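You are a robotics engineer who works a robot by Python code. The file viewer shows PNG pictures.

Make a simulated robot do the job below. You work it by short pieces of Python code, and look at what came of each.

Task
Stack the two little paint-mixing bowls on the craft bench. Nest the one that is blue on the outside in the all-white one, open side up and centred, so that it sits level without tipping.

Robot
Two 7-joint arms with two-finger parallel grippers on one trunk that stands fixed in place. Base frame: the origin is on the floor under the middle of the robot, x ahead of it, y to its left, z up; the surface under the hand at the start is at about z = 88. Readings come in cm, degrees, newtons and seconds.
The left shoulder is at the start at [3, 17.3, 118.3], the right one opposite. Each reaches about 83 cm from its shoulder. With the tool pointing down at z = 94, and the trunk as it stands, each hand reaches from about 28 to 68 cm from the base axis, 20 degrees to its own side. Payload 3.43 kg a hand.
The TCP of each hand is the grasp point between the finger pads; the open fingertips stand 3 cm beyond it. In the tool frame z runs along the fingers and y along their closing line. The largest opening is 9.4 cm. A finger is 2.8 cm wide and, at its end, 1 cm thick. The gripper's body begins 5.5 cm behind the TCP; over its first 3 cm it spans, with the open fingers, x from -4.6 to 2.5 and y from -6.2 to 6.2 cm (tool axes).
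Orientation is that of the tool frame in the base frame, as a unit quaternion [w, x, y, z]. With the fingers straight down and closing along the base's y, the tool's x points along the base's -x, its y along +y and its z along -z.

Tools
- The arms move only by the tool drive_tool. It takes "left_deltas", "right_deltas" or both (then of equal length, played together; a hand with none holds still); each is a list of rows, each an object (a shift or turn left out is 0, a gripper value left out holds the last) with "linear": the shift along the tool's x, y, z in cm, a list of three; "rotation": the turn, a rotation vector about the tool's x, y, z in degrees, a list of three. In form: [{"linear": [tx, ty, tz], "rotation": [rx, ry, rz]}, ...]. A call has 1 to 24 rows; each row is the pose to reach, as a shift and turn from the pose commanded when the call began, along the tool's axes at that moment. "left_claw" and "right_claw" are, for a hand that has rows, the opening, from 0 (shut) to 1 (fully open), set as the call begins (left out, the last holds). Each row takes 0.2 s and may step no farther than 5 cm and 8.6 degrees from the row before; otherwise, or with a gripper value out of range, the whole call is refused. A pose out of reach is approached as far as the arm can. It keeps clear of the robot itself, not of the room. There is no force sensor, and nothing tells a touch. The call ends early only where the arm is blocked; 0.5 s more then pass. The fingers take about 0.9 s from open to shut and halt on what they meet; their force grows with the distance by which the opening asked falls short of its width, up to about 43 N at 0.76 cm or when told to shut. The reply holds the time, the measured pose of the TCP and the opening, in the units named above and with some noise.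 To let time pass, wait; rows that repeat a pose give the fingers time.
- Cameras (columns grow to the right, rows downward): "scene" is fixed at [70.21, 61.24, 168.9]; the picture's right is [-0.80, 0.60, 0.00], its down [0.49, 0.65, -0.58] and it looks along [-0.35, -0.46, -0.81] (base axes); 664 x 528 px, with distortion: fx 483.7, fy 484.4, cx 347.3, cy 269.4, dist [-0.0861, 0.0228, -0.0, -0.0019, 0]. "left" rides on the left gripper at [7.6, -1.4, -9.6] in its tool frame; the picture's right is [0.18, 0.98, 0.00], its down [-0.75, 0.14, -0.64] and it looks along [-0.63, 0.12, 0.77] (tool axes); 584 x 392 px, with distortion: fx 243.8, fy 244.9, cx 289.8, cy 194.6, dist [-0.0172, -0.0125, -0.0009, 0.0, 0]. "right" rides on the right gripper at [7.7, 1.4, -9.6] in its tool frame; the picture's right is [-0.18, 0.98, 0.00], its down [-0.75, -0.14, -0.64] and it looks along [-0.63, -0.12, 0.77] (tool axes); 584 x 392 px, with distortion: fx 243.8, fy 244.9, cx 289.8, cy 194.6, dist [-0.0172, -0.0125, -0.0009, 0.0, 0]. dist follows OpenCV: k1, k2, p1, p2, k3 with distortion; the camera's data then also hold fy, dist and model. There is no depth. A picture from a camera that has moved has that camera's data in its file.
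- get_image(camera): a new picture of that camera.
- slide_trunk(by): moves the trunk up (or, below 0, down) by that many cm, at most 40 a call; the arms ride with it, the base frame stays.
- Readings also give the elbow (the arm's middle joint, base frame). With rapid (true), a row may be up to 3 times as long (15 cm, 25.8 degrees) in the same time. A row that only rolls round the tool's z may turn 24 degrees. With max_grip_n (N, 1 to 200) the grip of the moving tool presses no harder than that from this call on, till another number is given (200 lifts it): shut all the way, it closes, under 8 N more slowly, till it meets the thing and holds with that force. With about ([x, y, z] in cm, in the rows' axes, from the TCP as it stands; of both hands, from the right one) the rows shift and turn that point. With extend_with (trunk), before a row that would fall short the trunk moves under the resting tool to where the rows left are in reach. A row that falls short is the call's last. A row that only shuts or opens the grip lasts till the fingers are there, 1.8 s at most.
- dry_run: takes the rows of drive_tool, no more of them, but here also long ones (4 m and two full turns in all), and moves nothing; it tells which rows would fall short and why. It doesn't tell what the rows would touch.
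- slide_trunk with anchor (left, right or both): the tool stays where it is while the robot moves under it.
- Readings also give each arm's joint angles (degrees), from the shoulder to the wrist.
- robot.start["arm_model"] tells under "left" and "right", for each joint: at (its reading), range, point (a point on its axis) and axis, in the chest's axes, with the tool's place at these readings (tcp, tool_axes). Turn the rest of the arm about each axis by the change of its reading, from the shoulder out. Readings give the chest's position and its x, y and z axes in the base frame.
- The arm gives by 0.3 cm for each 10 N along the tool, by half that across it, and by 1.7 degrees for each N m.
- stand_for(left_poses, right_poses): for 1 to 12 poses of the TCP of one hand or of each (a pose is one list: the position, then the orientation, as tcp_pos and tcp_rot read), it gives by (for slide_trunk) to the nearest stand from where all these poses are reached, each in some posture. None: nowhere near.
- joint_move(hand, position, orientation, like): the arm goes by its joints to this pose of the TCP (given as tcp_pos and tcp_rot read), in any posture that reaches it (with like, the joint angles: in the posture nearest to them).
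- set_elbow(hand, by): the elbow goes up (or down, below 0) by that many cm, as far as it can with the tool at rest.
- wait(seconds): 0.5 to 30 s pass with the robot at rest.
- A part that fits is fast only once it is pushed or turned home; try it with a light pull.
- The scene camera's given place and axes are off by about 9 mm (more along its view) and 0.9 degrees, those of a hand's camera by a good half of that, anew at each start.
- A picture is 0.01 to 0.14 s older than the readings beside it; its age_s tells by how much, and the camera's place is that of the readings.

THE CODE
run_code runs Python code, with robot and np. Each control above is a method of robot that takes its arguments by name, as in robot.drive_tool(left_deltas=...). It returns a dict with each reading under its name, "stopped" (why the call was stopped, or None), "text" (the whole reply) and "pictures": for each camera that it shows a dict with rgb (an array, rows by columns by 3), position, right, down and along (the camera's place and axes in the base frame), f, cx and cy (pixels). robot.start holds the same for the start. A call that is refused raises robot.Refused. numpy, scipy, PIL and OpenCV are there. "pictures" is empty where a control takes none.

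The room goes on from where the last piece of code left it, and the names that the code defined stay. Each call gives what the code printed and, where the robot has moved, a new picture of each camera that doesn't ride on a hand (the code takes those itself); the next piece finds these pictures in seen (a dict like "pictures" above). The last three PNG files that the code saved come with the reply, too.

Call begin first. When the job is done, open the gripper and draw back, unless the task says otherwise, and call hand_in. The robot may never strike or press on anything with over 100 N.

Request:
begin()

```text
The code runs in /workdir/runs/start0.
clock: 0.0
left_tcp_pos: [37.6, 34.74, 112.38]
left_tcp_rot: [0.0, 0.0, 1.0, 0.0]
left_opening: 9.38
left_joint angles: [15.3, 9.5, -3.2, 110.2, -22.5, 55.9, -6.5]
left_elbow: [11.24, 30.37, 146.76]
right_tcp_pos: [42.89, 2.61, 121.22]
right_tcp_rot: [0.0, 0.0, 1.0, 0.0]
right_opening: 9.4
right_joint angles: [-38.7, 31.7, -7.2, 85.8, -13.6, 74.1, 37.3]
right_elbow: [18.96, -14.67, 146.7]
trunk travel left (down, up): [-30.0, 11.0]
chest position: [-0.0, -0.06, 118.33]
chest axes: [[1.0, 0.0, 0.0], [0.0, 1.0, 0.0], [0.0, 0.0, 1.0]]
at 0 s; pictures: scene
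```

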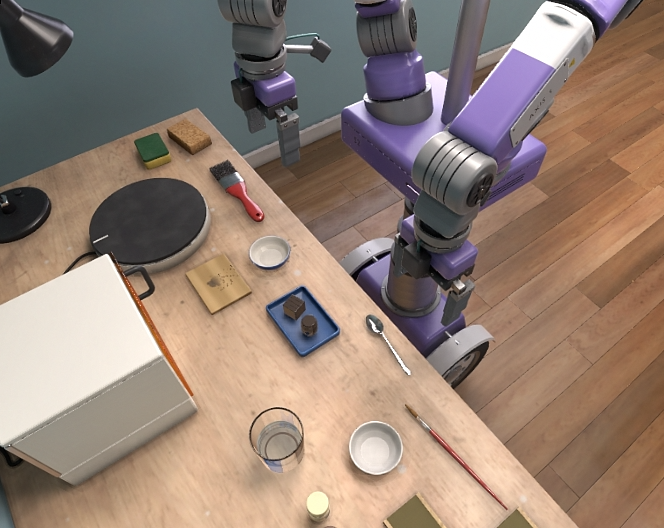

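```python
import numpy as np, cv2
from PIL import Image
print(robot.start.keys())
print(robot.start['arm_model'])
P={}
for c in ['scene','left','right']:
    r=robot.get_image(camera=c)
    p=r['pictures'][c]
    P[c]=p
    print({k:v for k,v in p.items() if k!='rgb'})
    Image.fromarray(p['rgb']).resize((p['rgb'].shape[1]*2,p['rgb'].shape[0]*2),Image.LANCZOS).save(c+'.png')
print(r['text'])
```

```text
dict_keys(['stopped', 'text', 'clock', 'left_tcp_pos', 'left_tcp_rot', 'left_opening', 'left_joint angles', 'left_elbow', 'right_tcp_pos', 'right_tcp_rot', 'right_opening', 'right_joint angles', 'right_elbow', 'trunk travel left (down, up)', 'chest position', 'chest axes', 'pictures', 'arm_model'])
{'left': {'at': [15.35, 9.46, -3.17, 110.19, -22.48, 55.91, -6.46], 'range': [[-129.0, 129.0], [-84.0, 118.0], [-147.0, 147.0], [2.0, 147.0], [-164.0, 164.0], [-115.0, 115.0], [-172.0, 172.0]], 'point': [[3.0, 11.92, -14.85], [3.0, 17.34, 0.0], [4.53, 21.01, 8.82], [11.43, 30.41, 28.46], [20.94, 32.86, 25.84], [37.59, 34.74, 14.5], [37.59, 34.74, 7.5]], 'axis': [[0.0, 0.3429, 0.9394], [-0.2647, 0.9059, -0.3307], [-0.1584, -0.3791, -0.9117], [-0.317, 0.894, -0.3167], [-0.823, -0.0933, 0.5604], [-0.1126, 0.9936, 0.0], [0.0, 0.0, 1.0]], 'slides': [False, False, False, False, False, False, False], 'tcp': [37.59, 34.74, -6.0], 'tool_axes': [[-1.0, -0.0001, 0.0], [-0.0001, 1.0, 0.0], [0.0, 0.0, -1.0]]}, 'right': {'at': [-38.69, 31.72, -7.15, 85.77, -13.63, 74.08, 37.3], 'range': [[-129.0, 129.0], [-84.0, 118.0], [-147.0, 147.0], [2.0, 147.0], [-164.0, 164.0], [-115.0, 115.0], [-172.0, 172.0]], 'point': [[3.0, -11.92, -14.85], [3.0, -17.34, 0.0], [6.97, -17.18, 8.82], [18.85, -14.72, 28.18], [27.39, -9.26, 28.89], [42.87, 2.53, 23.34], [42.87, 2.53, 16.34]], 'axis': [[0.0, 0.3429, -0.9394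], [-0.6251, 0.7332, 0.2676], [0.4104, 0.0171, 0.9118], [-0.5376, 0.8121, 0.2268], [0.7649, 0.5829, -0.2742], [-0.6061, 0.7954, 0.0002], [-0.0001, 0.0001, -1.0]], 'slides': [False, False, False, False, False, False, False], 'tcp': [42.87, 2.53, 2.83], 'tool_axes': [[-1.0, -0.0001, 0.0001], [-0.0001, 1.0, 0.0001], [-0.0001, 0.0001, -1.0]]}}
{'position': array([ 70.21,  61.24, 168.9 ]), 'right': array([-0.7966,  0.6045,  0.    ]), 'down': array([ 0.491 ,  0.6471, -0.5833]), 'along': array([-0.3526, -0.4647, -0.8123]), 'f': 483.7, 'cx': 347.3, 'cy': 269.4, 'fy': 484.4, 'dist': array([-0.0861,  0.0228, -0.    , -0.0019,  0.    ]), 'model': 'radial', 'age_s': 0.049}
{'position': array([ 29.94,  33.31, 121.79]), 'right': array([-1.841e-01,  9.829e-01, -1.000e-04]), 'down': array([0.754 , 0.1413, 0.6415]), 'along': array([ 0.6306,  0.118 , -0.7671]), 'f': 243.8, 'cx': 289.8, 'cy': 194.6, 'fy': 244.9, 'dist': array([-0.0172, -0.0125, -0.0009,  0.    ,  0.    ]), 'model': 'radial', 'age_s': 0.054}
{'position': array([ 35.28,   3.72, 130.82]), 'right': array([1.835e-01, 9.830e-01, 2.000e-04]), 'down': array([ 0.7533, -0.1407,  0.6425]), 'along': array([ 0.6317, -0.1177, -0.7663]), 'f': 243.8, 'cx': 289.8, 'cy': 194.6, 'fy': 244.9, 'dist': array([-0.0172, -0.0125, -0.0009,  0.    ,  0.    ]), 'model': 'radial', 'age_s': 0.032}
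taken
at 0 s; pictures: scene.png, left.png, right.png
```

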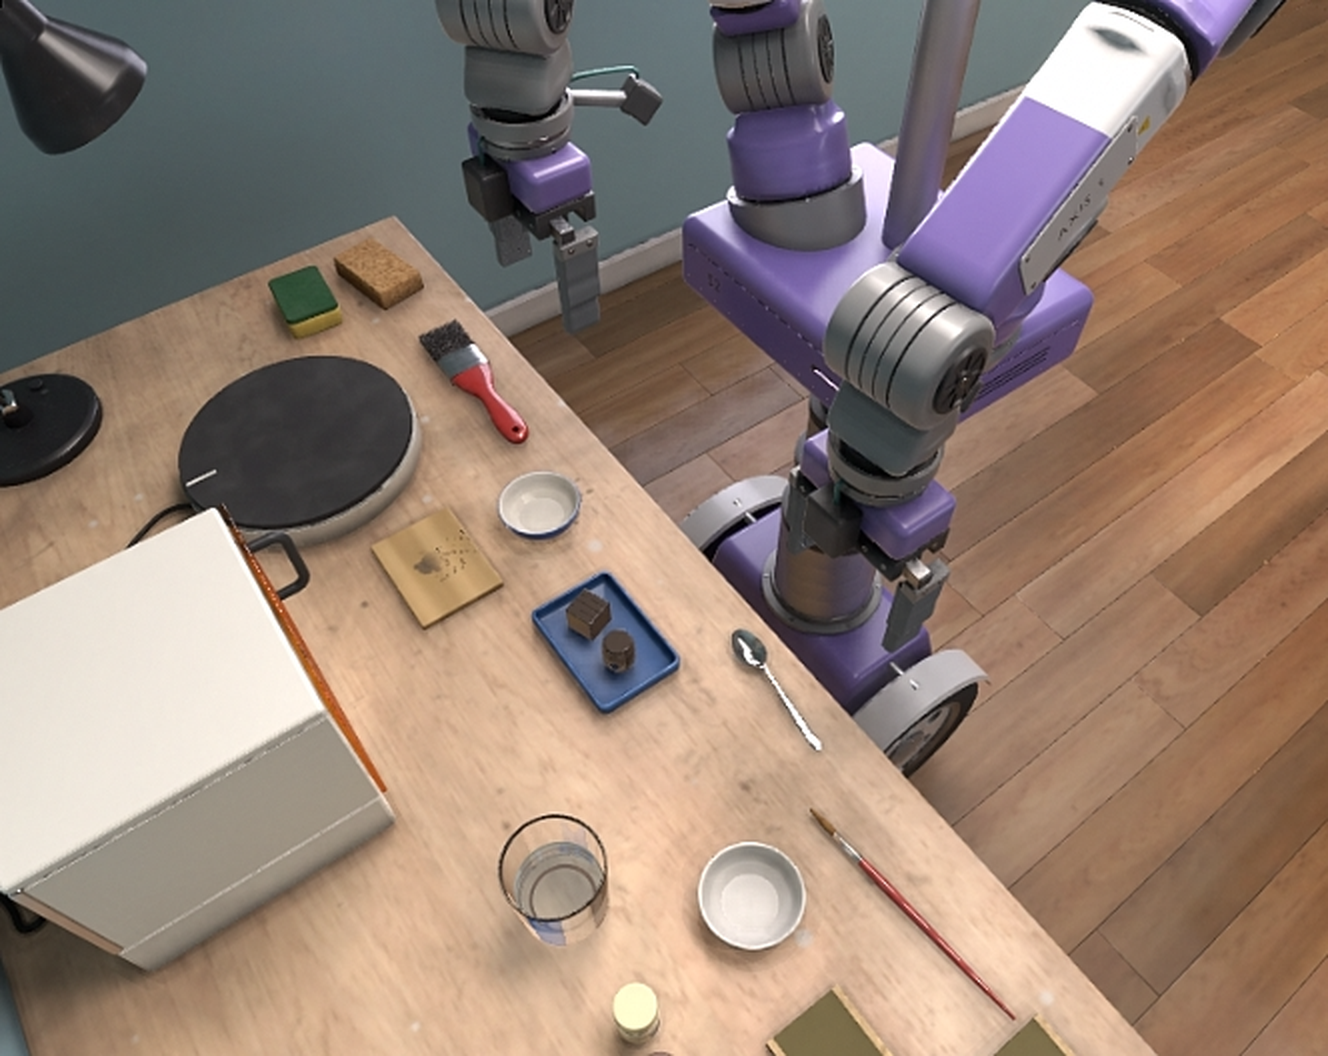

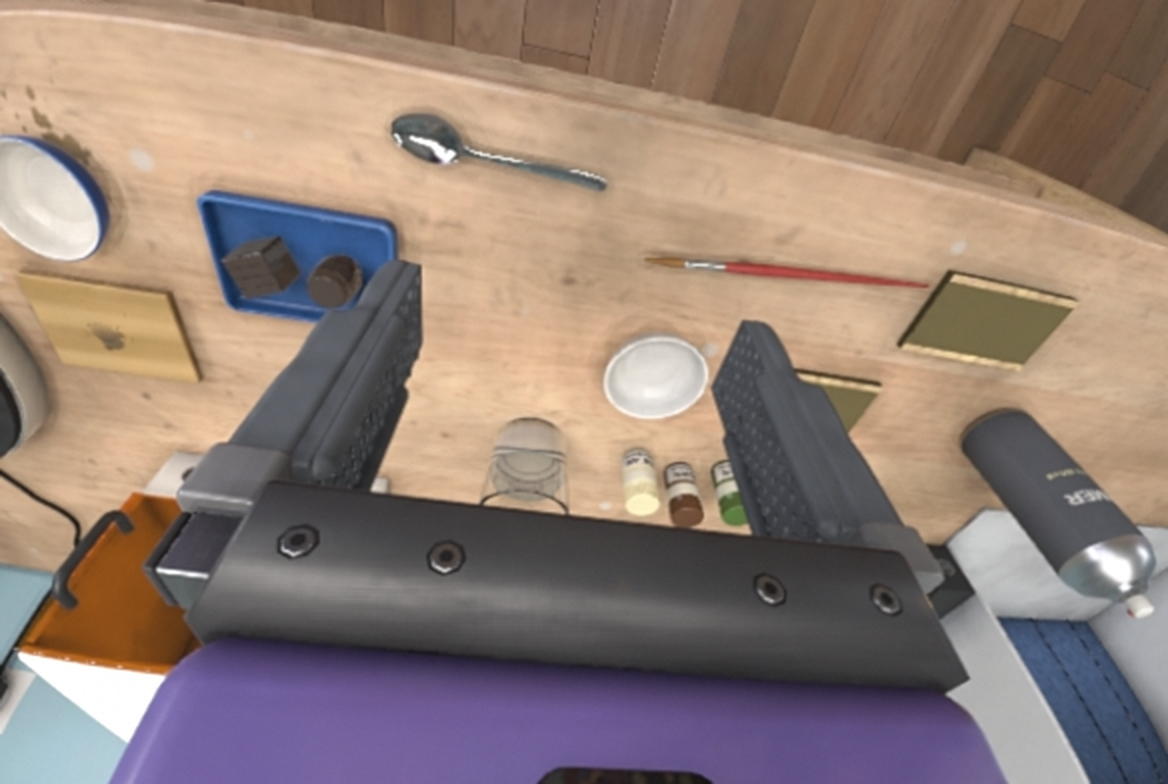

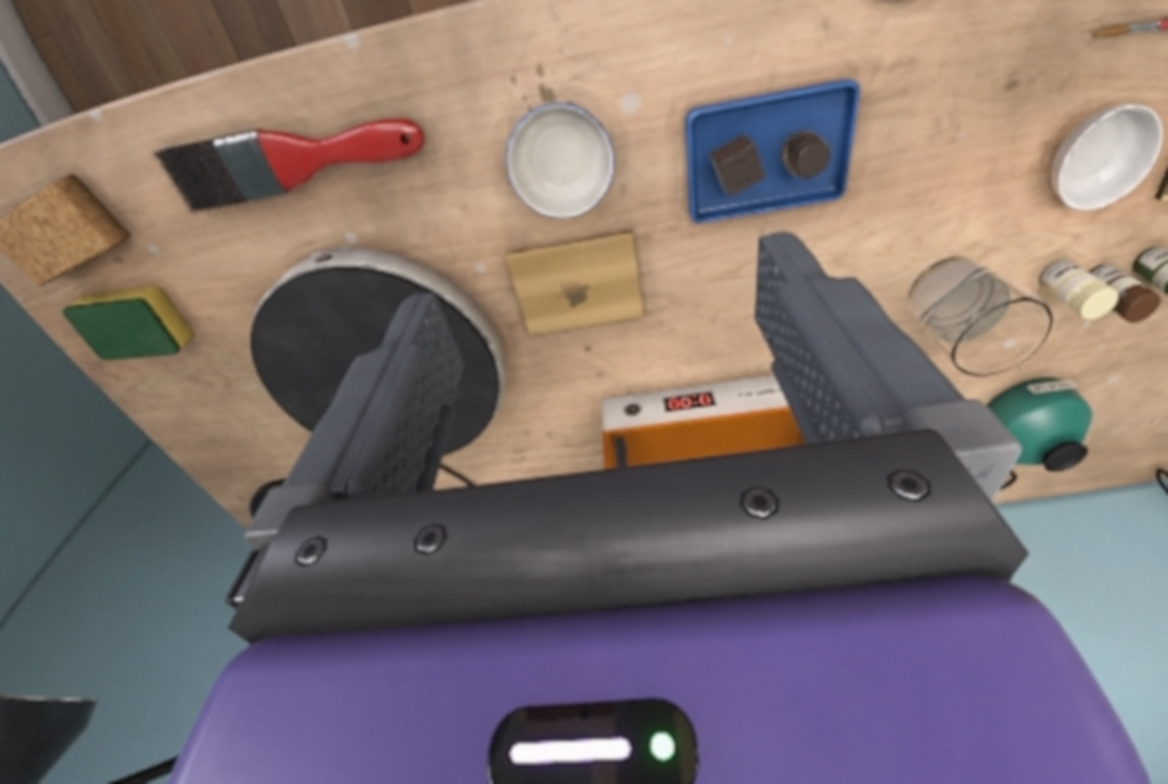

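```python
from scipy.spatial.transform import Rotation as Rot
from scipy.optimize import least_squares
def Kof(p): return np.array([[p['f'],0,p['cx']],[0,p['fy'],p['cy']],[0,0,1]])
def Rof(p): return np.array([p['right'],p['down'],p['along']])
def ray(p,uv):
    n=cv2.undistortPoints(np.array(uv,float).reshape(-1,1,2),Kof(p),np.array(p['dist'],float)).reshape(-1,2)
    d=np.c_[n,np.ones(len(n))]@Rof(p)
    return d/np.linalg.norm(d,axis=1)[:,None]
def onz(p,uv,z):
    d=ray(p,uv); o=p['position']
    return o+d*((z-o[2])/d[:,2])[:,None]
def proj(p,X):
    Xc=(np.array(X,float).reshape(-1,3)-p['position'])@Rof(p).T
    return cv2.projectPoints(Xc,np.zeros(3),np.zeros(3),Kof(p),np.array(p['dist'],float))[0].reshape(-1,2)
def tri(obs):
    A=np.zeros((3,3));b=np.zeros(3)
    for p,uv in obs:
        d=ray(p,uv)[0];M=np.eye(3)-np.outer(d,d);A+=M;b+=M@p['position']
    X=np.linalg.solve(A,b)
    return X,[np.round(proj(p,X)[0]-uv,1) for p,uv in obs]
print(tri([(P['scene'],(269.7,251.5)),(P['right'],(280.3,80.2))]))
print(tri([(P['scene'],(375.8,447.5)),(P['left'],(328,188.5)),(P['right'],(553.5,78.5))]))
def crop(p,c,h,s=8):
    im=Image.fromarray(p['rgb']).crop((c[0]-h,c[1]-h,c[0]+h,c[1]+h))
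    return im.resize((2*h*s,2*h*s),Image.BICUBIC)
ims=[crop(P['scene'],(270,252),40,6),crop(P['right'],(280,80),40,6),crop(P['left'],(30,100),40,6),crop(P['scene'],(376,447),40,6),crop(P['left'],(328,188),40,6),crop(P['right'],(550,78),40,6)]
W=Image.new('RGB',(480*3,960))
for i,im in enumerate(ims): W.paste(im,(480*(i%3),480*(i//3)))
W.save('z.png')
```

```text
(array([45.71604081,  0.51419587, 87.66833168]), [array([-3.2, -0.6]), array([ 1.9, -3.9])])
(array([53.65413073, 45.60617067, 88.70945483]), [array([-5.8, -3.5]), array([ 6.8, -3.3]), array([-0.4,  2.3])])
at 0 s; pictures: z.png
```

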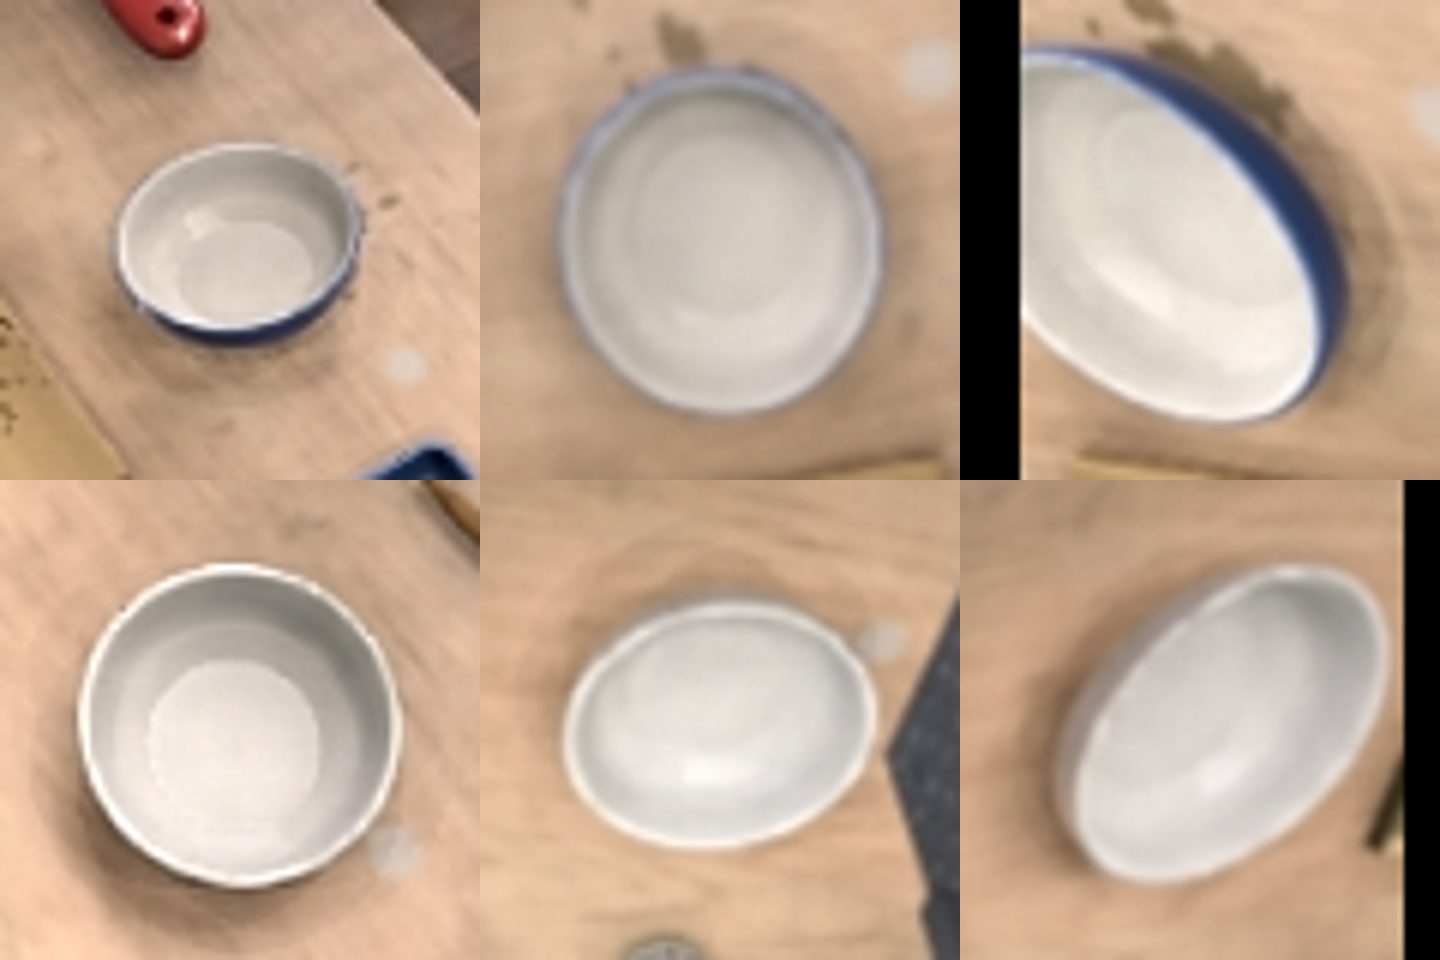

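```python
print('lamp',tri([(P['scene'],(72,40)),(P['right'],(46,352))]))
print('glass rim',tri([(P['scene'],(276.5,433.5)),(P['right'],(501,167.5))]))
print('bottle',tri([(P['scene'],(318,503)),(P['right'],(549,150)),(P['left'],(321,250))]))
print('box corner',onz(P['scene'],[(197,411)],87), tri([(P['scene'],(110,254)),(P['left'],(10,325))]))
print('handle',tri([(P['scene'],(148,280)),(P['left'],(42,275))]))
print('spray',onz(P['left'],[(503,222)],87))
print('spoon tip',tri([(P['scene'],(410,374)),(P['left'],(302,92))]))
print('plate corner',tri([(P['scene'],(251.5,291.5)),(P['left'],(84.5,146)),(P['right'],(317,117))]))
def q2R(q): return Rot.from_quat([q[1],q[2],q[3],q[0]])
def R2q(R):
    x=R.as_quat(); return [x[3],x[0],x[1],x[2]]
DOWN=q2R([0,0,1,0])
cmd={'left':[np.array([37.59,34.74,112.33]),DOWN],'right':[np.array([42.87,2.53,121.18]),DOWN]}
def ori(yaw=0,pitch=0,roll=0):
    # yaw about base z; pitch about tool y, roll about tool x
    return Rot.from_euler('z',yaw,degrees=True)*DOWN*Rot.from_euler('y',pitch,degrees=True)*Rot.from_euler('x',roll,degrees=True)
def mkrows(hand,pos,R=None,step=3.0,astep=6.0,ease=True):
    p0,R0=cmd[hand]
    if R is None: R=R0
    d=R0.inv().apply(np.array(pos,float)-p0); rv=(R0.inv()*R).as_rotvec(degrees=True)
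    k=1.5 if ease else 1
    n=int(max(1,np.ceil(k*np.linalg.norm(d)/step),np.ceil(k*np.linalg.norm(rv)/astep)))
    s=np.arange(1,n+1)/n
    if ease: s=3*s**2-2*s**3
    return d,rv,s,R
last=None
def go(hand,pos,R=None,step=3.5,astep=7.0,ease=True,verbose=True,**kw):
    global last
    d,rv,s,R=mkrows(hand,pos,R,step,astep,ease)
    p0,R0=cmd[hand]
    for i in range(0,len(s),24):
        pc,Rc=cmd[hand]; rows=[]
        for t in s[i:i+24]:
            pt=p0+R0.apply(d*t); Rt=R0*Rot.from_rotvec(rv*t,degrees=True)
            rows.append({'linear':Rc.inv().apply(pt-pc).tolist(),'rotation':(Rc.inv()*Rt).as_rotvec(degrees=True).tolist()})
        r=robot.drive_tool(**{hand+'_deltas':rows},**kw); last=r
        cmd[hand]=[pt,Rt]
        e=np.array(r[hand+'_tcp_pos'])-pt
        if r['stopped'] or np.linalg.norm(e)>1.0:
            print('!!',r['text']); cmd[hand]=[np.array(r[hand+'_tcp_pos']),q2R(r[hand+'_tcp_rot'])]
            raise RuntimeError('stopped')
    if verbose: print(hand,r[hand+'_tcp_pos'],'err',np.round(e,2),'ang',np.round((Rt.inv()*q2R(r[hand+'_tcp_rot'])).as_rotvec(degrees=True),2),'open',r[hand+'_opening'],'t',r['clock'],list(r['pictures'].keys()))
    return r
go('right',[35,-30,121.2])
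print(last['text'])
```

```text
lamp (array([ 60.59977837, -31.27665536, 124.01938002]), [array([ 3.8, 13.5]), array([-18.4,  15.9])])
glass rim (array([65.50759526, 36.78264247, 94.85859772]), [array([-1.5, -0.1]), array([ 1., -1.])])
bottle (array([66.08736238, 47.43708949, 92.0645358 ]), [array([-5.1, -4.6]), array([-0.9,  2.5]), array([ 6.1, -2.7])])
box corner [[73.84808687 22.74109826 87.        ]] (array([ 72.23725217,   0.50804283, 108.54158893]), [array([-0.7, -3.8]), array([ 5.2, -1.5])])
handle (array([ 69.14786167,   2.63092312, 101.54420082]), [array([-1.4, -5.7]), array([ 8.3, -1.9])])
spray [[57.67866788 84.1724252  87.        ]]
spoon tip (array([39.85606708, 38.27962128, 85.72105575]), [array([-7., -3.]), array([ 9.4, -3.3])])
plate corner (array([53.60555854,  5.79311013, 87.57707501]), [array([-4.4, -5.3]), array([ 7.2, -2.2]), array([ 2.3, -0.9])])
right [34.98, -30.06, 121.14] err [-0.02 -0.06 -0.06] ang [0. 0. 0.] open 9.4 t 3.4 []
clock: 3.4
left_tcp_pos: [37.61, 34.75, 112.38]
left_tcp_rot: [0.0, 0.0, 1.0, 0.0]
left_opening: 9.38
left_joint angles: [15.3, 9.5, -3.2, 110.2, -22.5, 55.9, -6.5]
left_elbow: [11.24, 30.37, 146.76]
right_tcp_pos: [34.98, -30.06, 121.14]
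right_tcp_rot: [0.0, 0.0, 1.0, 0.0]
right_opening: 9.4
right_joint angles: [-15.4, -1.3, -22.0, 109.6, -21.7, 70.5, 0.5]
right_elbow: [5.58, -28.99, 148.65]
right joints allow a turn about the tool's z of: [170.0, -170.0]
trunk travel left (down, up): [-30.0, 11.0]
chest position: [0.01, -0.06, 118.33]
chest axes: [[1.0, 0.0, -0.0001], [0.0, 1.0, 0.0], [0.0001, 0.0, 1.0]]
at 3 s; pictures: scene
```

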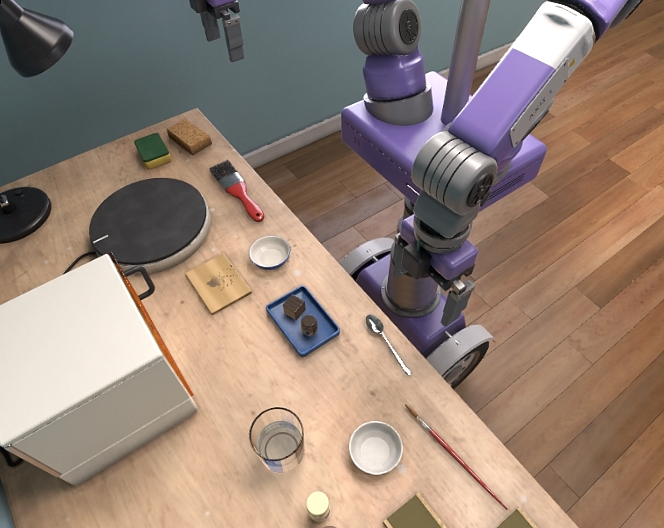

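```python
V=[]
def snap(hand='left',tag=''):
    r=robot.get_image(camera=hand); p=dict(r['pictures'][hand])
    p['tp']=np.array(r[hand+'_tcp_pos']); p['tR']=q2R(r[hand+'_tcp_rot']); p['tag']=tag; p['cp']=cmd[hand][0].copy(); p['cR']=cmd[hand][1]; p['hand']=hand
    if hand=='left': V.append(p)
    return p
def sheet(ps,name='s.png',cols=3,s=1):
    h,w=ps[0]['rgb'].shape[:2]; rows=(len(ps)+cols-1)//cols
    W=Image.new('RGB',(w*cols,h*rows))
    for i,p in enumerate(ps): W.paste(Image.fromarray(p['rgb']),(w*(i%cols),h*(i//cols)))
    if s!=1: W=W.resize((int(W.width*s),int(W.height*s)),Image.LANCZOS)
    W.save(name)
snap()
for pos,o in [([46,42,110],(0,0,0)),([53,45,108],(0,0,0)),([53,45,100],(0,0,0)),([46,45,99],(0,0,0)),([50,40,104],(40,0,0)),([50,50,104],(-40,0,0)),([50,45,106],(0,-20,0)),([48,34,108],(0,0,0))]:
    go('left',pos,ori(*o)); robot.wait(seconds=0.5); snap()
sheet(V)
```

```text
Traceback (most recent call last):
  File "code4", line 14, in <module>
    snap()
    ~~~~^^
  File "code4", line 5, in snap
    p['tp']=np.array(r[hand+'_tcp_pos']); p['tR']=q2R(r[hand+'_tcp_rot']); p['tag']=tag; p['cp']=cmd[hand][0].copy(); p['cR']=cmd[hand][1]; p['hand']=hand
                     ~^^^^^^^^^^^^^^^^^
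KeyError: 'left_tcp_pos'
at 3 s; pictures: none, as the robot has not moved
```

```python
def snap(hand='left',tag=''):
    r=robot.wait(seconds=0.5)
    p=dict(robot.get_image(camera=hand)['pictures'][hand])
    p['tp']=np.array(r[hand+'_tcp_pos']); p['tR']=q2R(r[hand+'_tcp_rot']); p['tag']=tag; p['cp']=cmd[hand][0].copy(); p['cR']=cmd[hand][1]; p['hand']=hand; p['open']=r[hand+'_opening']
    if hand=='left': V.append(p)
    return p
snap()
for pos,o in [([46,42,110],(0,0,0)),([53,45,108],(0,0,0)),([53,45,101],(0,0,0)),([46,45,100],(0,0,0)),([50,40,105],(40,0,0)),([50,50,105],(-40,0,0)),([50,45,107],(0,-20,0)),([48,34,108],(0,0,0))]:
    go('left',pos,ori(*o)); snap()
sheet(V)
```

```text
left [45.95, 41.99, 109.98] err [-0.05 -0.01 -0.02] ang [0.11 0.11 0.  ] open 9.38 t 5.3 []
left [52.98, 45.12, 107.97] err [-0.02  0.12 -0.03] ang [0.11 0.11 0.  ] open 9.38 t 7.0 []
left [53.07, 44.9, 101.02] err [ 0.07 -0.1   0.02] ang [0. 0. 0.] open 9.38 t 8.4 []
left [45.93, 45.08, 99.95] err [-0.07  0.08 -0.05] ang [-0.11 -0.11  0.  ] open 9.38 t 10.1 []
left [49.97, 39.92, 104.92] err [-0.03 -0.08 -0.08] ang [-0.07 -0.15 -0.13] open 9.38 t 12.8 []
left [49.96, 50.03, 104.91] err [-0.04  0.03 -0.09] ang [ 0.11 -0.04 -0.12] open 9.38 t 17.2 []
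left [50.04, 45.16, 106.8] err [ 0.04  0.16 -0.2 ] ang [0.02 0.19 0.11] open 9.38 t 20.0 []
left [47.91, 34.09, 107.93] err [-0.09  0.09 -0.07] ang [-0.23 -0.23 -0.11] open 9.38 t 21.8 []
at 22 s; pictures: scene, s.png
```

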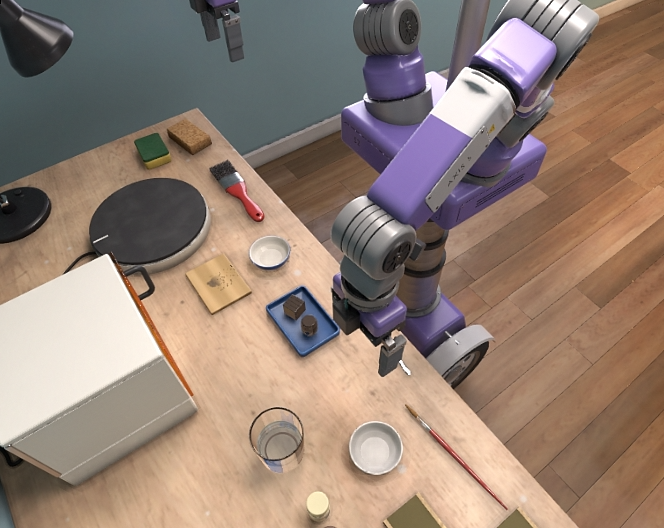

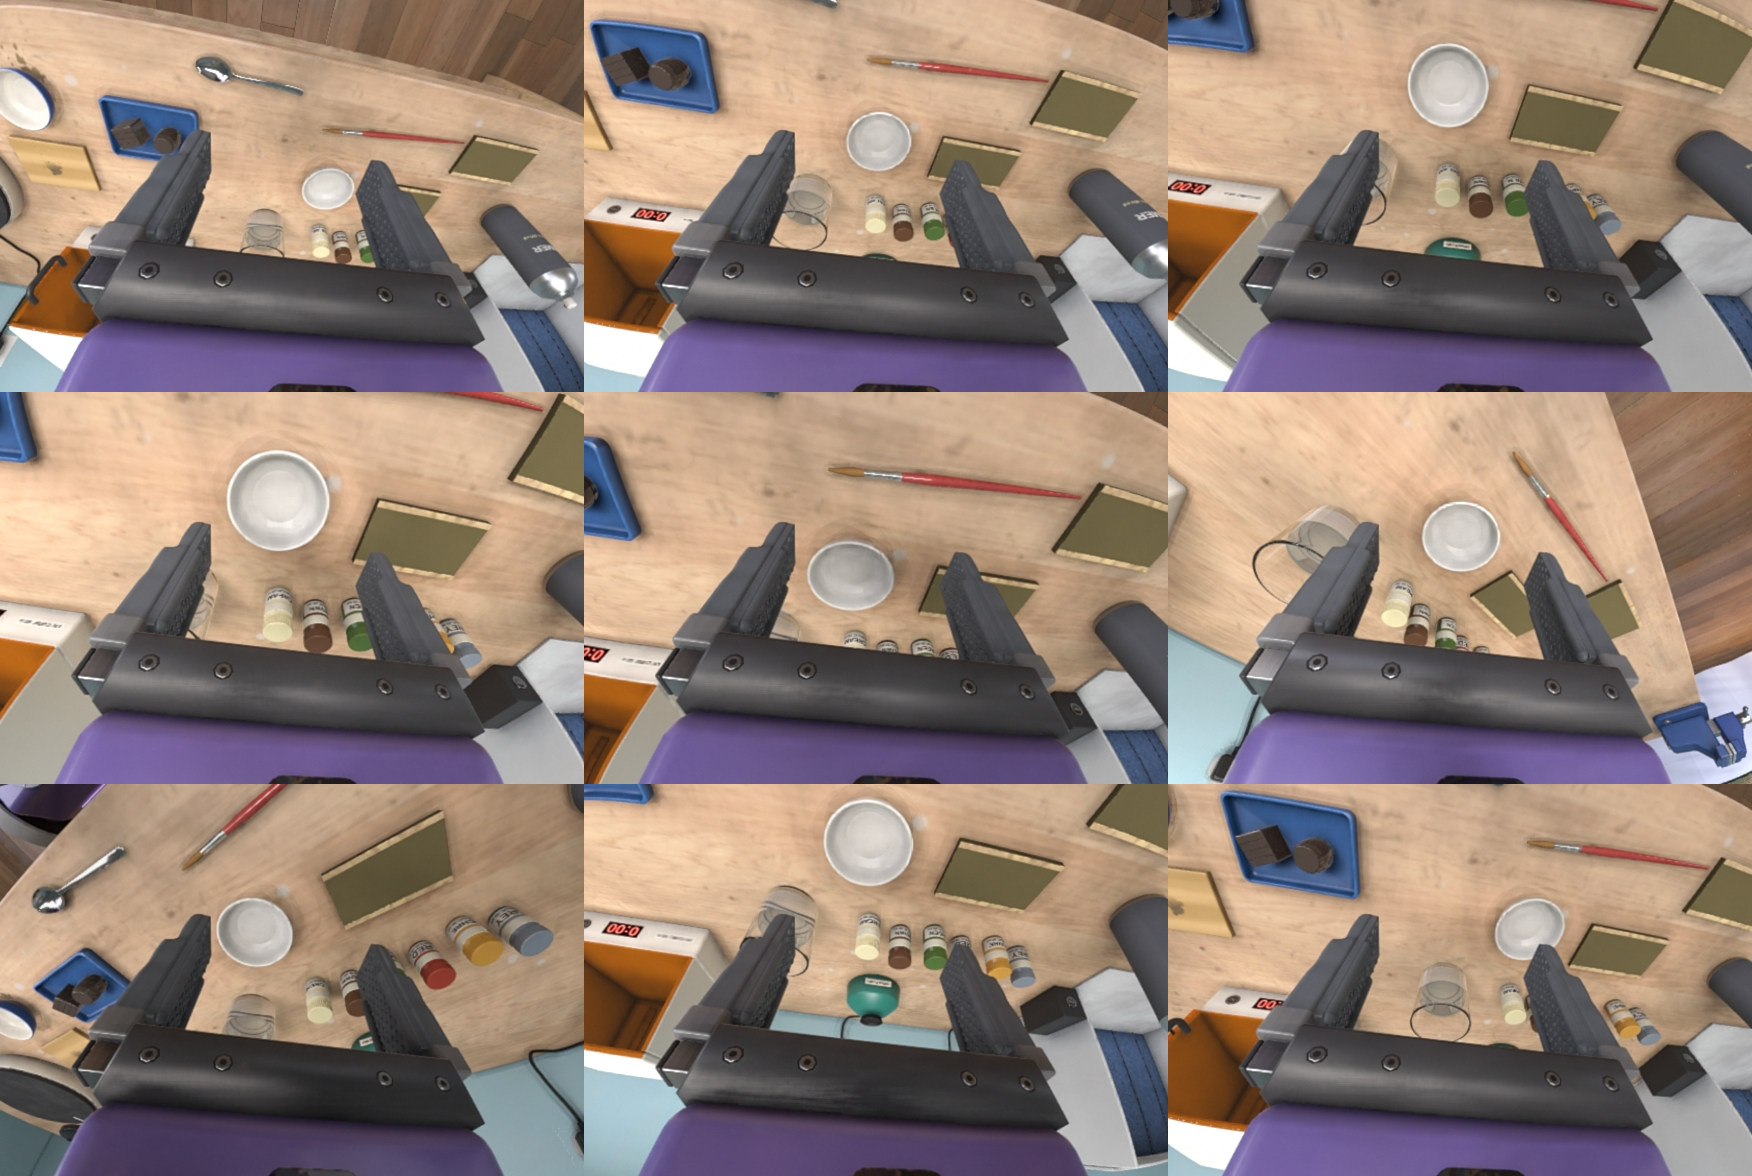

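```python
n0=len(V)
for pos,o in [([48,20,108],(0,0,0)),([46,8,106],(0,0,0)),([46,0.5,108],(0,0,0)),([46,0.5,100],(0,0,0)),([39,0.5,99],(0,0,0)),([43,4,103],(-45,0,0)),([46,5,103],(-80,0,0)),([43,-3,104],(25,0,0)),([40,0.5,102],(0,15,0))]:
    go('left',pos,ori(*o)); snap()
sheet(V[n0:])
print(last['text'])
```

```text
left [47.95, 20.11, 108.08] err [-0.05  0.11  0.08] ang [-0.11 -0.34 -0.11] open 9.38 t 24.0 []
left [46.04, 7.89, 105.86] err [ 0.04 -0.11 -0.14] ang [-0.11 -0.34 -0.11] open 9.38 t 26.1 []
left [45.94, 0.55, 107.98] err [-0.06  0.05 -0.02] ang [-0.11 -0.34 -0.23] open 9.38 t 27.7 []
left [45.95, 0.54, 99.95] err [-0.05  0.04 -0.05] ang [-0.11 -0.23 -0.23] open 9.38 t 29.3 []
left [38.84, 0.53, 99.13] err [-0.16  0.03  0.13] ang [-0.23 -0.46  0.  ] open 9.38 t 30.9 []
left [43.05, 3.99, 103.06] err [ 0.05 -0.01  0.06] ang [-0.04 -0.11  0.03] open 9.38 t 33.8 []
left [46.11, 5.15, 102.98] err [ 0.11  0.15 -0.02] ang [ 0.01 -0.16  0.02] open 9.38 t 36.3 []
left [43.09, -2.96, 103.91] err [ 0.09  0.04 -0.09] ang [-0.09 -0.14  0.29] open 9.38 t 41.6 []
left [40.04, 0.38, 102.04] err [ 0.04 -0.12  0.04] ang [-0.34 -0.05 -0.04] open 9.38 t 43.7 []
clock: 43.7
left_tcp_pos: [40.04, 0.38, 102.04]
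left_tcp_rot: [-0.13, 0.0, 0.991, 0.003]
left_opening: 9.38
left_joint angles: [-20.7, 46.0, 1.9, 99.0, -16.1, 58.1, 36.3]
left_elbow: [27.13, 15.52, 140.16]
right_tcp_pos: [34.99, -30.06, 121.13]
right_tcp_rot: [0.0, 0.0, 1.0, 0.0]
right_opening: 9.4
right_joint angles: [-15.4, -1.3, -22.0, 109.6, -21.7, 70.6, 0.6]
right_elbow: [6.05, -29.1, 148.44]
left joints allow a turn about the tool's z of: [240.0, -200.0]
trunk travel left (down, up): [-30.0, 11.0]
chest position: [-0.01, -0.08, 118.31]
chest axes: [[1.0, 0.0, 0.0001], [0.0, 1.0, 0.0002], [-0.0001, -0.0002, 1.0]]
at 44 s; pictures: scene, s.png
```

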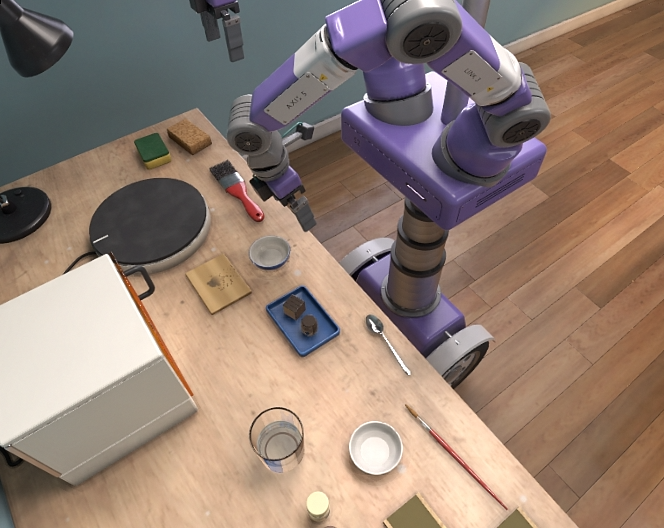

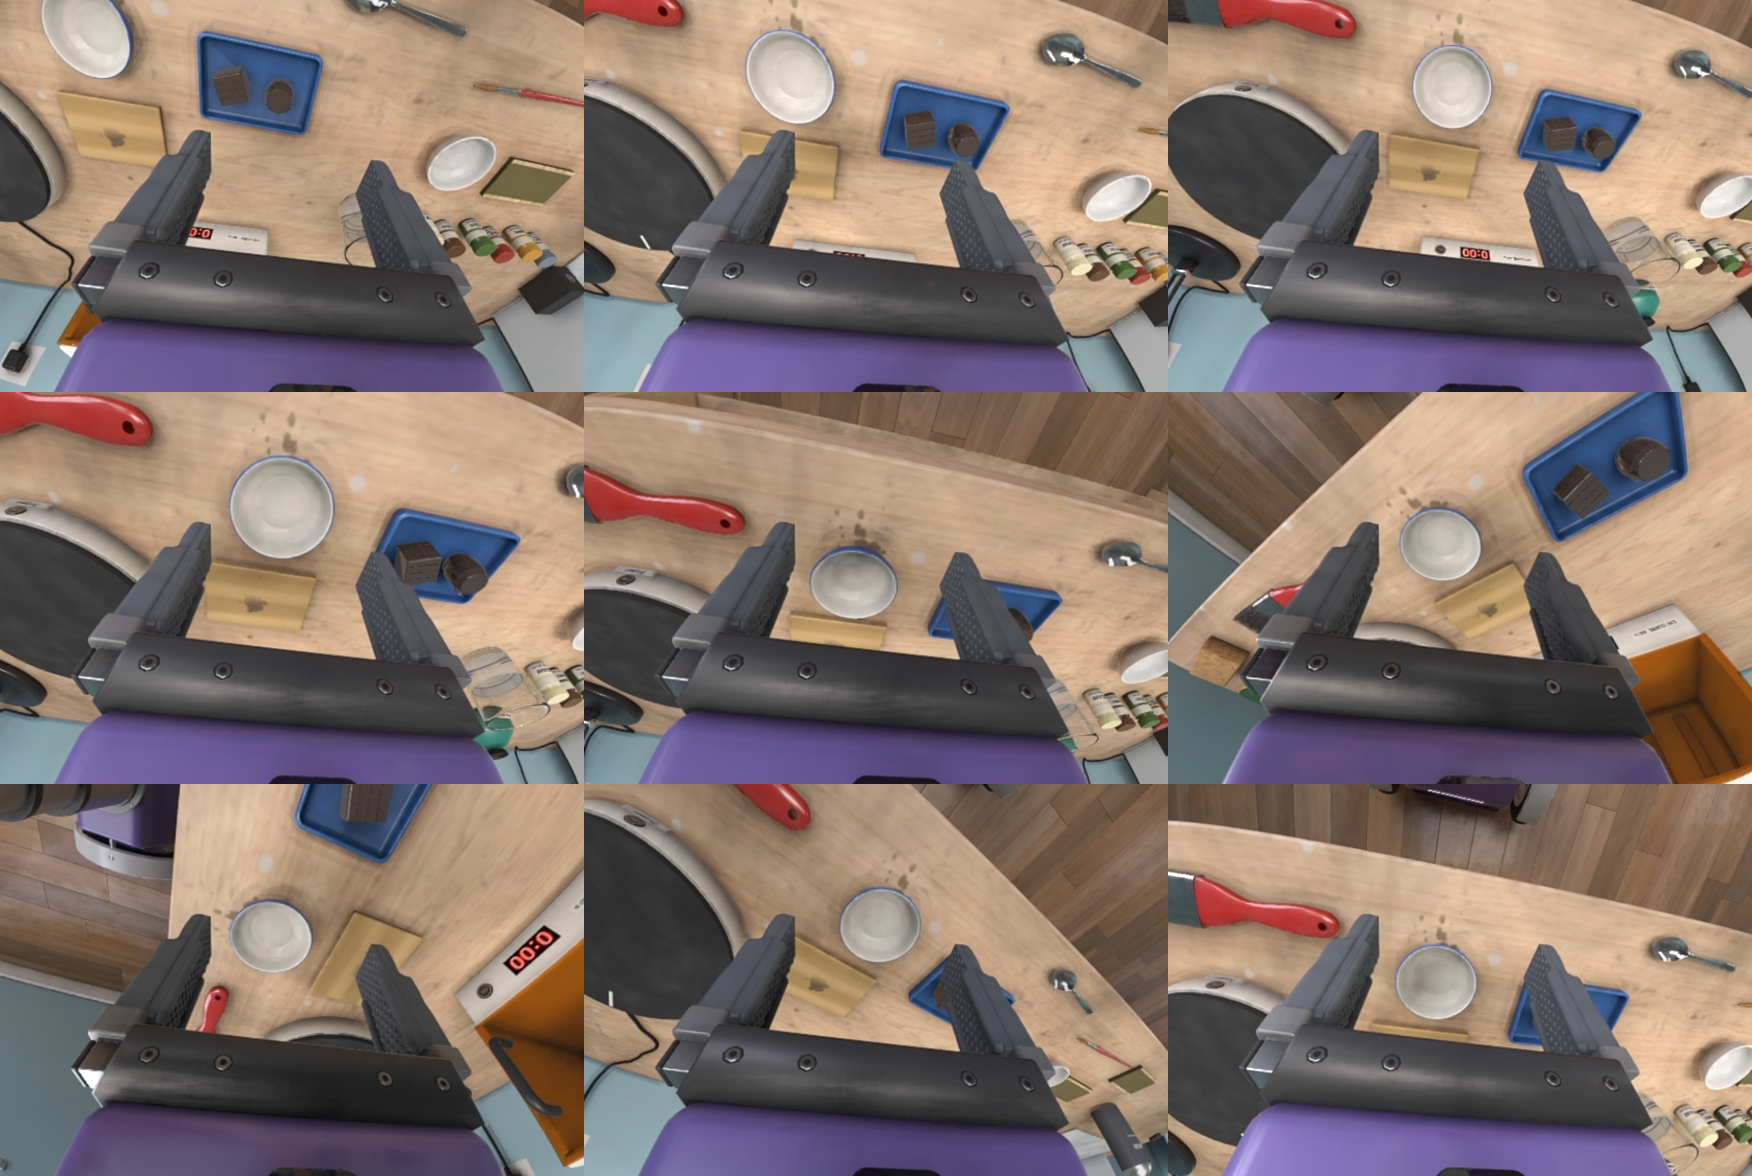

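```python
# gripper mask
gm=np.ones((392,584),np.uint8)*255
cv2.fillPoly(gm,[np.array([(45,392),(72,320),(66,280),(86,230),(112,210),(160,145),(190,124),(218,124),(218,185),(200,240),(365,255),(350,185),(368,154),(392,156),(415,195),(470,265),(492,345),(515,392)])],0)
RES=0.1
gx=np.arange(30,75,RES); gy=np.arange(-30,80,RES)
GX,GY=np.meshgrid(gx,gy,indexing='ij')
def fproj(p,X):
    Xc=(X-p['position'])@Rof(p).T
    z=np.maximum(Xc[:,2],1e-3); x=Xc[:,0]/z;y=Xc[:,1]/z; r2=x*x+y*y
    k1,k2,p1,p2,k3=p['dist']; f=1+k1*r2+k2*r2*r2
    u=(x*f+2*p1*x*y+p2*(r2+2*x*x))*p['f']+p['cx']; v=(y*f+p1*(r2+2*y*y)+2*p2*x*y)*p['fy']+p['cy']
    bad=(r2>2.6)|(Xc[:,2]<=0.1)
    return np.c_[u,v],bad
def rect(p,z,mask=True):
    uv,bad=fproj(p,np.c_[GX.ravel(),GY.ravel(),np.full(GX.size,z)]); uv[bad]=-50
    mx=uv[:,0].reshape(GX.shape).astype(np.float32);my=uv[:,1].reshape(GX.shape).astype(np.float32)
    return cv2.remap(p['rgb'],mx,my,cv2.INTER_CUBIC),cv2.remap(gm,mx,my,cv2.INTER_NEAREST)
sift=cv2.SIFT_create(contrastThreshold=0.008)
F=[]
for p in V:
    im,m=rect(p,87.0); m=cv2.erode(m,np.ones((13,13),np.uint8))
    k,d=sift.detectAndCompute(cv2.cvtColor(im,cv2.COLOR_RGB2GRAY),m)
    pts=np.array([kk.pt for kk in k]); X=np.c_[gx[0]+pts[:,1]*RES,gy[0]+pts[:,0]*RES,np.full(len(pts),87.0)]
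    F.append((X,proj(p,X),d))
print([len(f[0]) for f in F])
M=[]
bf=cv2.BFMatcher()
for i in range(len(V)):
    for j in range(i+1,len(V)):
        for a,b in bf.knnMatch(F[i][2],F[j][2],k=2):
            if a.distance<0.7*b.distance and np.linalg.norm(F[i][0][a.queryIdx]-F[j][0][a.trainIdx])<3:
                M.append((i,j,*F[i][1][a.queryIdx],*F[j][1][a.trainIdx]))
M=np.array(M);print(len(M))
# nominal mount
for p in V[:3]+V[5:7]:
    print(p['tR'].inv().apply(p['position']-p['tp']).round(2), p['tR'].inv().apply(p['along']).round(3))
mt0=np.mean([p['tR'].inv().apply(p['position']-p['tp']) for p in V],0)
mR0=Rot.concatenate([p['tR'].inv()*Rot.from_matrix(Rof(p).T) for p in V]).mean()
print(mt0,mR0.as_matrix().T)
```

```text
[1873, 1584, 1100, 1027, 918, 1153, 1232, 1118, 1503, 1421, 1531, 1539, 1019, 1103, 902, 744, 898, 1227]
11937
[ 7.66 -1.43 -9.41] [-0.631  0.118  0.767]
[ 7.7  -1.41 -9.58] [-0.631  0.118  0.766]
[ 7.7  -1.46 -9.58] [-0.632  0.117  0.766]
[ 7.6  -1.24 -9.53] [-0.63   0.12   0.767]
[ 7.58 -1.42 -9.56] [-0.629  0.118  0.768]
[ 7.6654972  -1.37903464 -9.59448571] [[ 1.83701180e-01  9.82982070e-01  3.56839456e-04]
 [-7.53938928e-01  1.41130165e-01 -6.41606086e-01]
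 [-6.30737639e-01  1.17594760e-01  7.67034226e-01]]
at 44 s; pictures: none, as the robot has not moved
```

```python
def und(uv,p=V[0]):
    n=cv2.undistortPointsIter(np.array(uv,float).reshape(-1,1,2),Kof(p),np.array(p['dist'],float),None,None,(3,50,1e-9)).reshape(-1,2)
    return np.c_[n,np.ones(len(n))]
rng=np.random.default_rng(0)
# balance the pairs
sel=[]
for i in range(len(V)):
    for j in range(i+1,len(V)):
        idx=np.where((M[:,0]==i)&(M[:,1]==j))[0]
        sel+=list(rng.permutation(idx)[:60])
Ms=M[sel]; I=Ms[:,0].astype(int);J=Ms[:,1].astype(int); na=und(Ms[:,2:4]);nb=und(Ms[:,4:6]);NV=len(V)
TP=np.array([p['tp'] for p in V]); TR=Rot.concatenate([p['tR'] for p in V])
def cams(x):
    mt=mt0+x[:3]; mR=mR0*Rot.from_rotvec(x[3:6],degrees=True)
    e=x[7:].reshape(NV,6); tR=TR*Rot.from_rotvec(e[:,3:],degrees=True)
    return TP+e[:,:3]+tR.apply(mt),(tR*mR).as_matrix()
def resid(x,raw=False):
    C,R=cams(x); z=x[6]
    def tr(I,J,na,nb):
        d=np.einsum('nij,nj->ni',R[I],na); X=C[I]+d*((z-C[I][:,2])/d[:,2])[:,None]
        q=np.einsum('nji,nj->ni',R[J],X-C[J]); return (q[:,:2]/q[:,2:]-nb[:,:2])*244
    r=np.c_[tr(I,J,na,nb),tr(J,I,nb,na)]
    if raw: return r
    n=np.linalg.norm(r,axis=1); w=np.sqrt(np.log1p((n/sc)**2))*sc/np.maximum(n,1e-6)
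    e=x[7:].reshape(NV,6)
    return np.r_[(r*w[:,None]).ravel()/1.5,(e[:,:3]/0.05).ravel(),(e[:,3:]/0.1).ravel(),x[:3]/0.4,x[3:6]/0.5]
x=np.zeros(7+6*NV);x[6]=87
for sc in [3,1,0.7]:
    s=least_squares(resid,x,max_nfev=25);x=s.x
    print(sc,x[:7].round(3),np.median(np.linalg.norm(resid(x,True),axis=1)))
print(np.sqrt(np.diag(np.linalg.inv(s.jac.T@s.jac)))[:7].round(3))
print(x[7:].reshape(NV,6).round(2))
xcal=x.copy()
```

```text
3 [ 0.358 -0.147 -0.243  0.296  0.193 -0.132 88.005] 0.6036243422674636
1 [ 0.367 -0.136 -0.252  0.267  0.183 -0.142 88.013] 0.5925277242215596
0.7 [ 0.368 -0.132 -0.257  0.264  0.181 -0.146 88.019] 0.594015205024902
[0.032 0.032 0.128 0.034 0.036 0.039 0.13 ]
[[-0.    0.04 -0.06 -0.02  0.   -0.04]
 [ 0.02 -0.04 -0.04 -0.    0.01 -0.04]
 [ 0.   -0.01 -0.01  0.02  0.01 -0.04]
 [-0.05  0.06 -0.    0.02  0.01 -0.02]
 [ 0.06 -0.06  0.03  0.01 -0.03 -0.03]
 [-0.02  0.03  0.02 -0.1   0.05  0.08]
 [ 0.02  0.04  0.07 -0.04 -0.02  0.03]
 [-0.05 -0.03  0.13 -0.05  0.04  0.  ]
 [ 0.03 -0.01 -0.03  0.04  0.01  0.03]
 [-0.01 -0.08 -0.04  0.05  0.01  0.04]
 [-0.01  0.08  0.07  0.    0.01  0.04]
 [ 0.01 -0.05 -0.    0.03  0.    0.05]
 [ 0.03 -0.02 -0.04  0.01  0.03  0.03]
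 [ 0.01 -0.03 -0.05 -0.04  0.01 -0.05]
 [-0.05  0.06 -0.07  0.07 -0.04 -0.02]
 [ 0.02 -0.02  0.   -0.02 -0.05 -0.05]
 [-0.   -0.03  0.03 -0.06 -0.05 -0.07]
 [-0.02  0.05 -0.01  0.07  0.01  0.03]]
at 44 s; pictures: none, as the robot has not moved
```

```python
from scipy.ndimage import map_coordinates, gaussian_filter
mt=mt0+xcal[:3]; mR=mR0*Rot.from_rotvec(xcal[3:6],degrees=True)
def setcam(p,C,R):
    p['position']=C; p['right'],p['down'],p['along']=R[:,0],R[:,1],R[:,2]
C,R=cams(xcal)
for i,p in enumerate(V): setcam(p,C[i],R[i])
def calib(p):
    setcam(p,p['tp']+p['tR'].apply(mt),(p['tR']*mR).as_matrix()); return p
def circ(c,r,n=90,R=None):
    a=np.linspace(0,2*np.pi,n,endpoint=False); X=np.c_[r*np.cos(a),r*np.sin(a),0*a]
    if R is not None: X=R.apply(X)
    return X+np.array(c)
def samp(img,uv): return map_coordinates(img,[uv[...,1],uv[...,0]],order=1,mode='nearest')
def edges(p,c,r,w=5):
    # wood -> bowl transition by the red-blue difference
    im=p['rgb'].astype(float); f=(im[...,0]-im[...,2])/(im.sum(2)+1)
    uv=proj(p,circ(c,r)); t=np.roll(uv,-1,0)-np.roll(uv,1,0); nrm=np.c_[t[:,1],-t[:,0]]; nrm/=np.linalg.norm(nrm,axis=1)[:,None]
    if np.mean(np.sum(nrm*(uv-uv.mean(0)),1))<0: nrm=-nrm
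    ss=np.arange(-w,w+.01,0.1); out=[]
    X=circ(c,r)
    for k in range(len(uv)):
        u=uv[k]
        if not(6<u[0]<p['rgb'].shape[1]-7 and 6<u[1]<p['rgb'].shape[0]-7): continue
        if p.get('hand') and gm[int(u[1]),int(u[0])]==0: continue
        rad=(X[k]-c)/r; v=p['position']-X[k]
        if (v@rad)/v[2]>0.05: continue   # outer wall may be visible there
        pr=samp(f,u+ss[:,None]*nrm[k]); g=gaussian_filter(pr,5,order=1,mode='nearest'); m=np.argmax(g)
        if 5<m<len(ss)-6: out.append(u+ss[m]*nrm[k])
    return np.array(out)
def fitrim(views,c,r):
    for w in [8,5,3]:
        E=[(p,edges(p,np.array(c),r,w)) for p in views]; E=[(p,ray(p,e)) for p,e in E if len(e)>5]
        def f(x):
            o=[]
            for p,d in E:
                X=p['position']+d*((x[2]-p['position'][2])/d[:,2])[:,None]
                o.append(np.linalg.norm(X[:,:2]-x[:2],axis=1)-x[3])
            return np.concatenate(o)
        s=least_squares(f,[*c,r],loss='cauchy',f_scale=0.05); c=s.x[:3];r=s.x[3]
    print(c.round(2),round(r,3),np.median(abs(s.fun)).round(3),len(s.fun)); return c,r
cw,_=tri([(V[2],(280,85)),(V[4],(266,183)),(V[5],(293,144)),(V[6],(255,147))]);print(cw,_)
cb,_=tri([(V[11],(284,86)),(V[13],(270,192)),(V[15],(271,152)),(V[16],(296,140))]);print(cb,_)
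cw,rw=fitrim(V[:9],cw,3.9); cb,rb=fitrim(V[9:],cb,3.9)
def overlay(p,circs,c,h=70,s=4):
    u=np.round(proj(p,c)[0]).astype(int); im=np.array(crop(p,u,h,s))
    for X,col in circs:
        for q in proj(p,X):
            cv2.circle(im,(int((q[0]-u[0]+h+.5)*s),int((q[1]-u[1]+h+.5)*s)),1,col,-1)
    return {'rgb':im}
sheet([overlay(V[i],[(circ(cw,rw,40),(255,0,0))],cw) for i in [3,4,9]]+[overlay(V[i],[(circ(cb,rb,40),(255,0,0))],cb) for i in [12,13,9]])
```

```text
[52.71248716 43.99398951 90.29590847] [array([-0.1,  0.8]), array([ 0.9, -0.9]), array([ 0.2, -0.1]), array([-0.6,  0.6])]
[45.89304829 -0.09758879 90.31228751] [array([0.1, 1.7]), array([ 0. , -1.8]), array([-1. ,  0.4]), array([0. , 0.9])]
[52.82 44.01 91.01] 4.273 0.02 481
[46.02 -0.1  91.  ] 4.263 0.013 514
at 44 s; pictures: s.png
```

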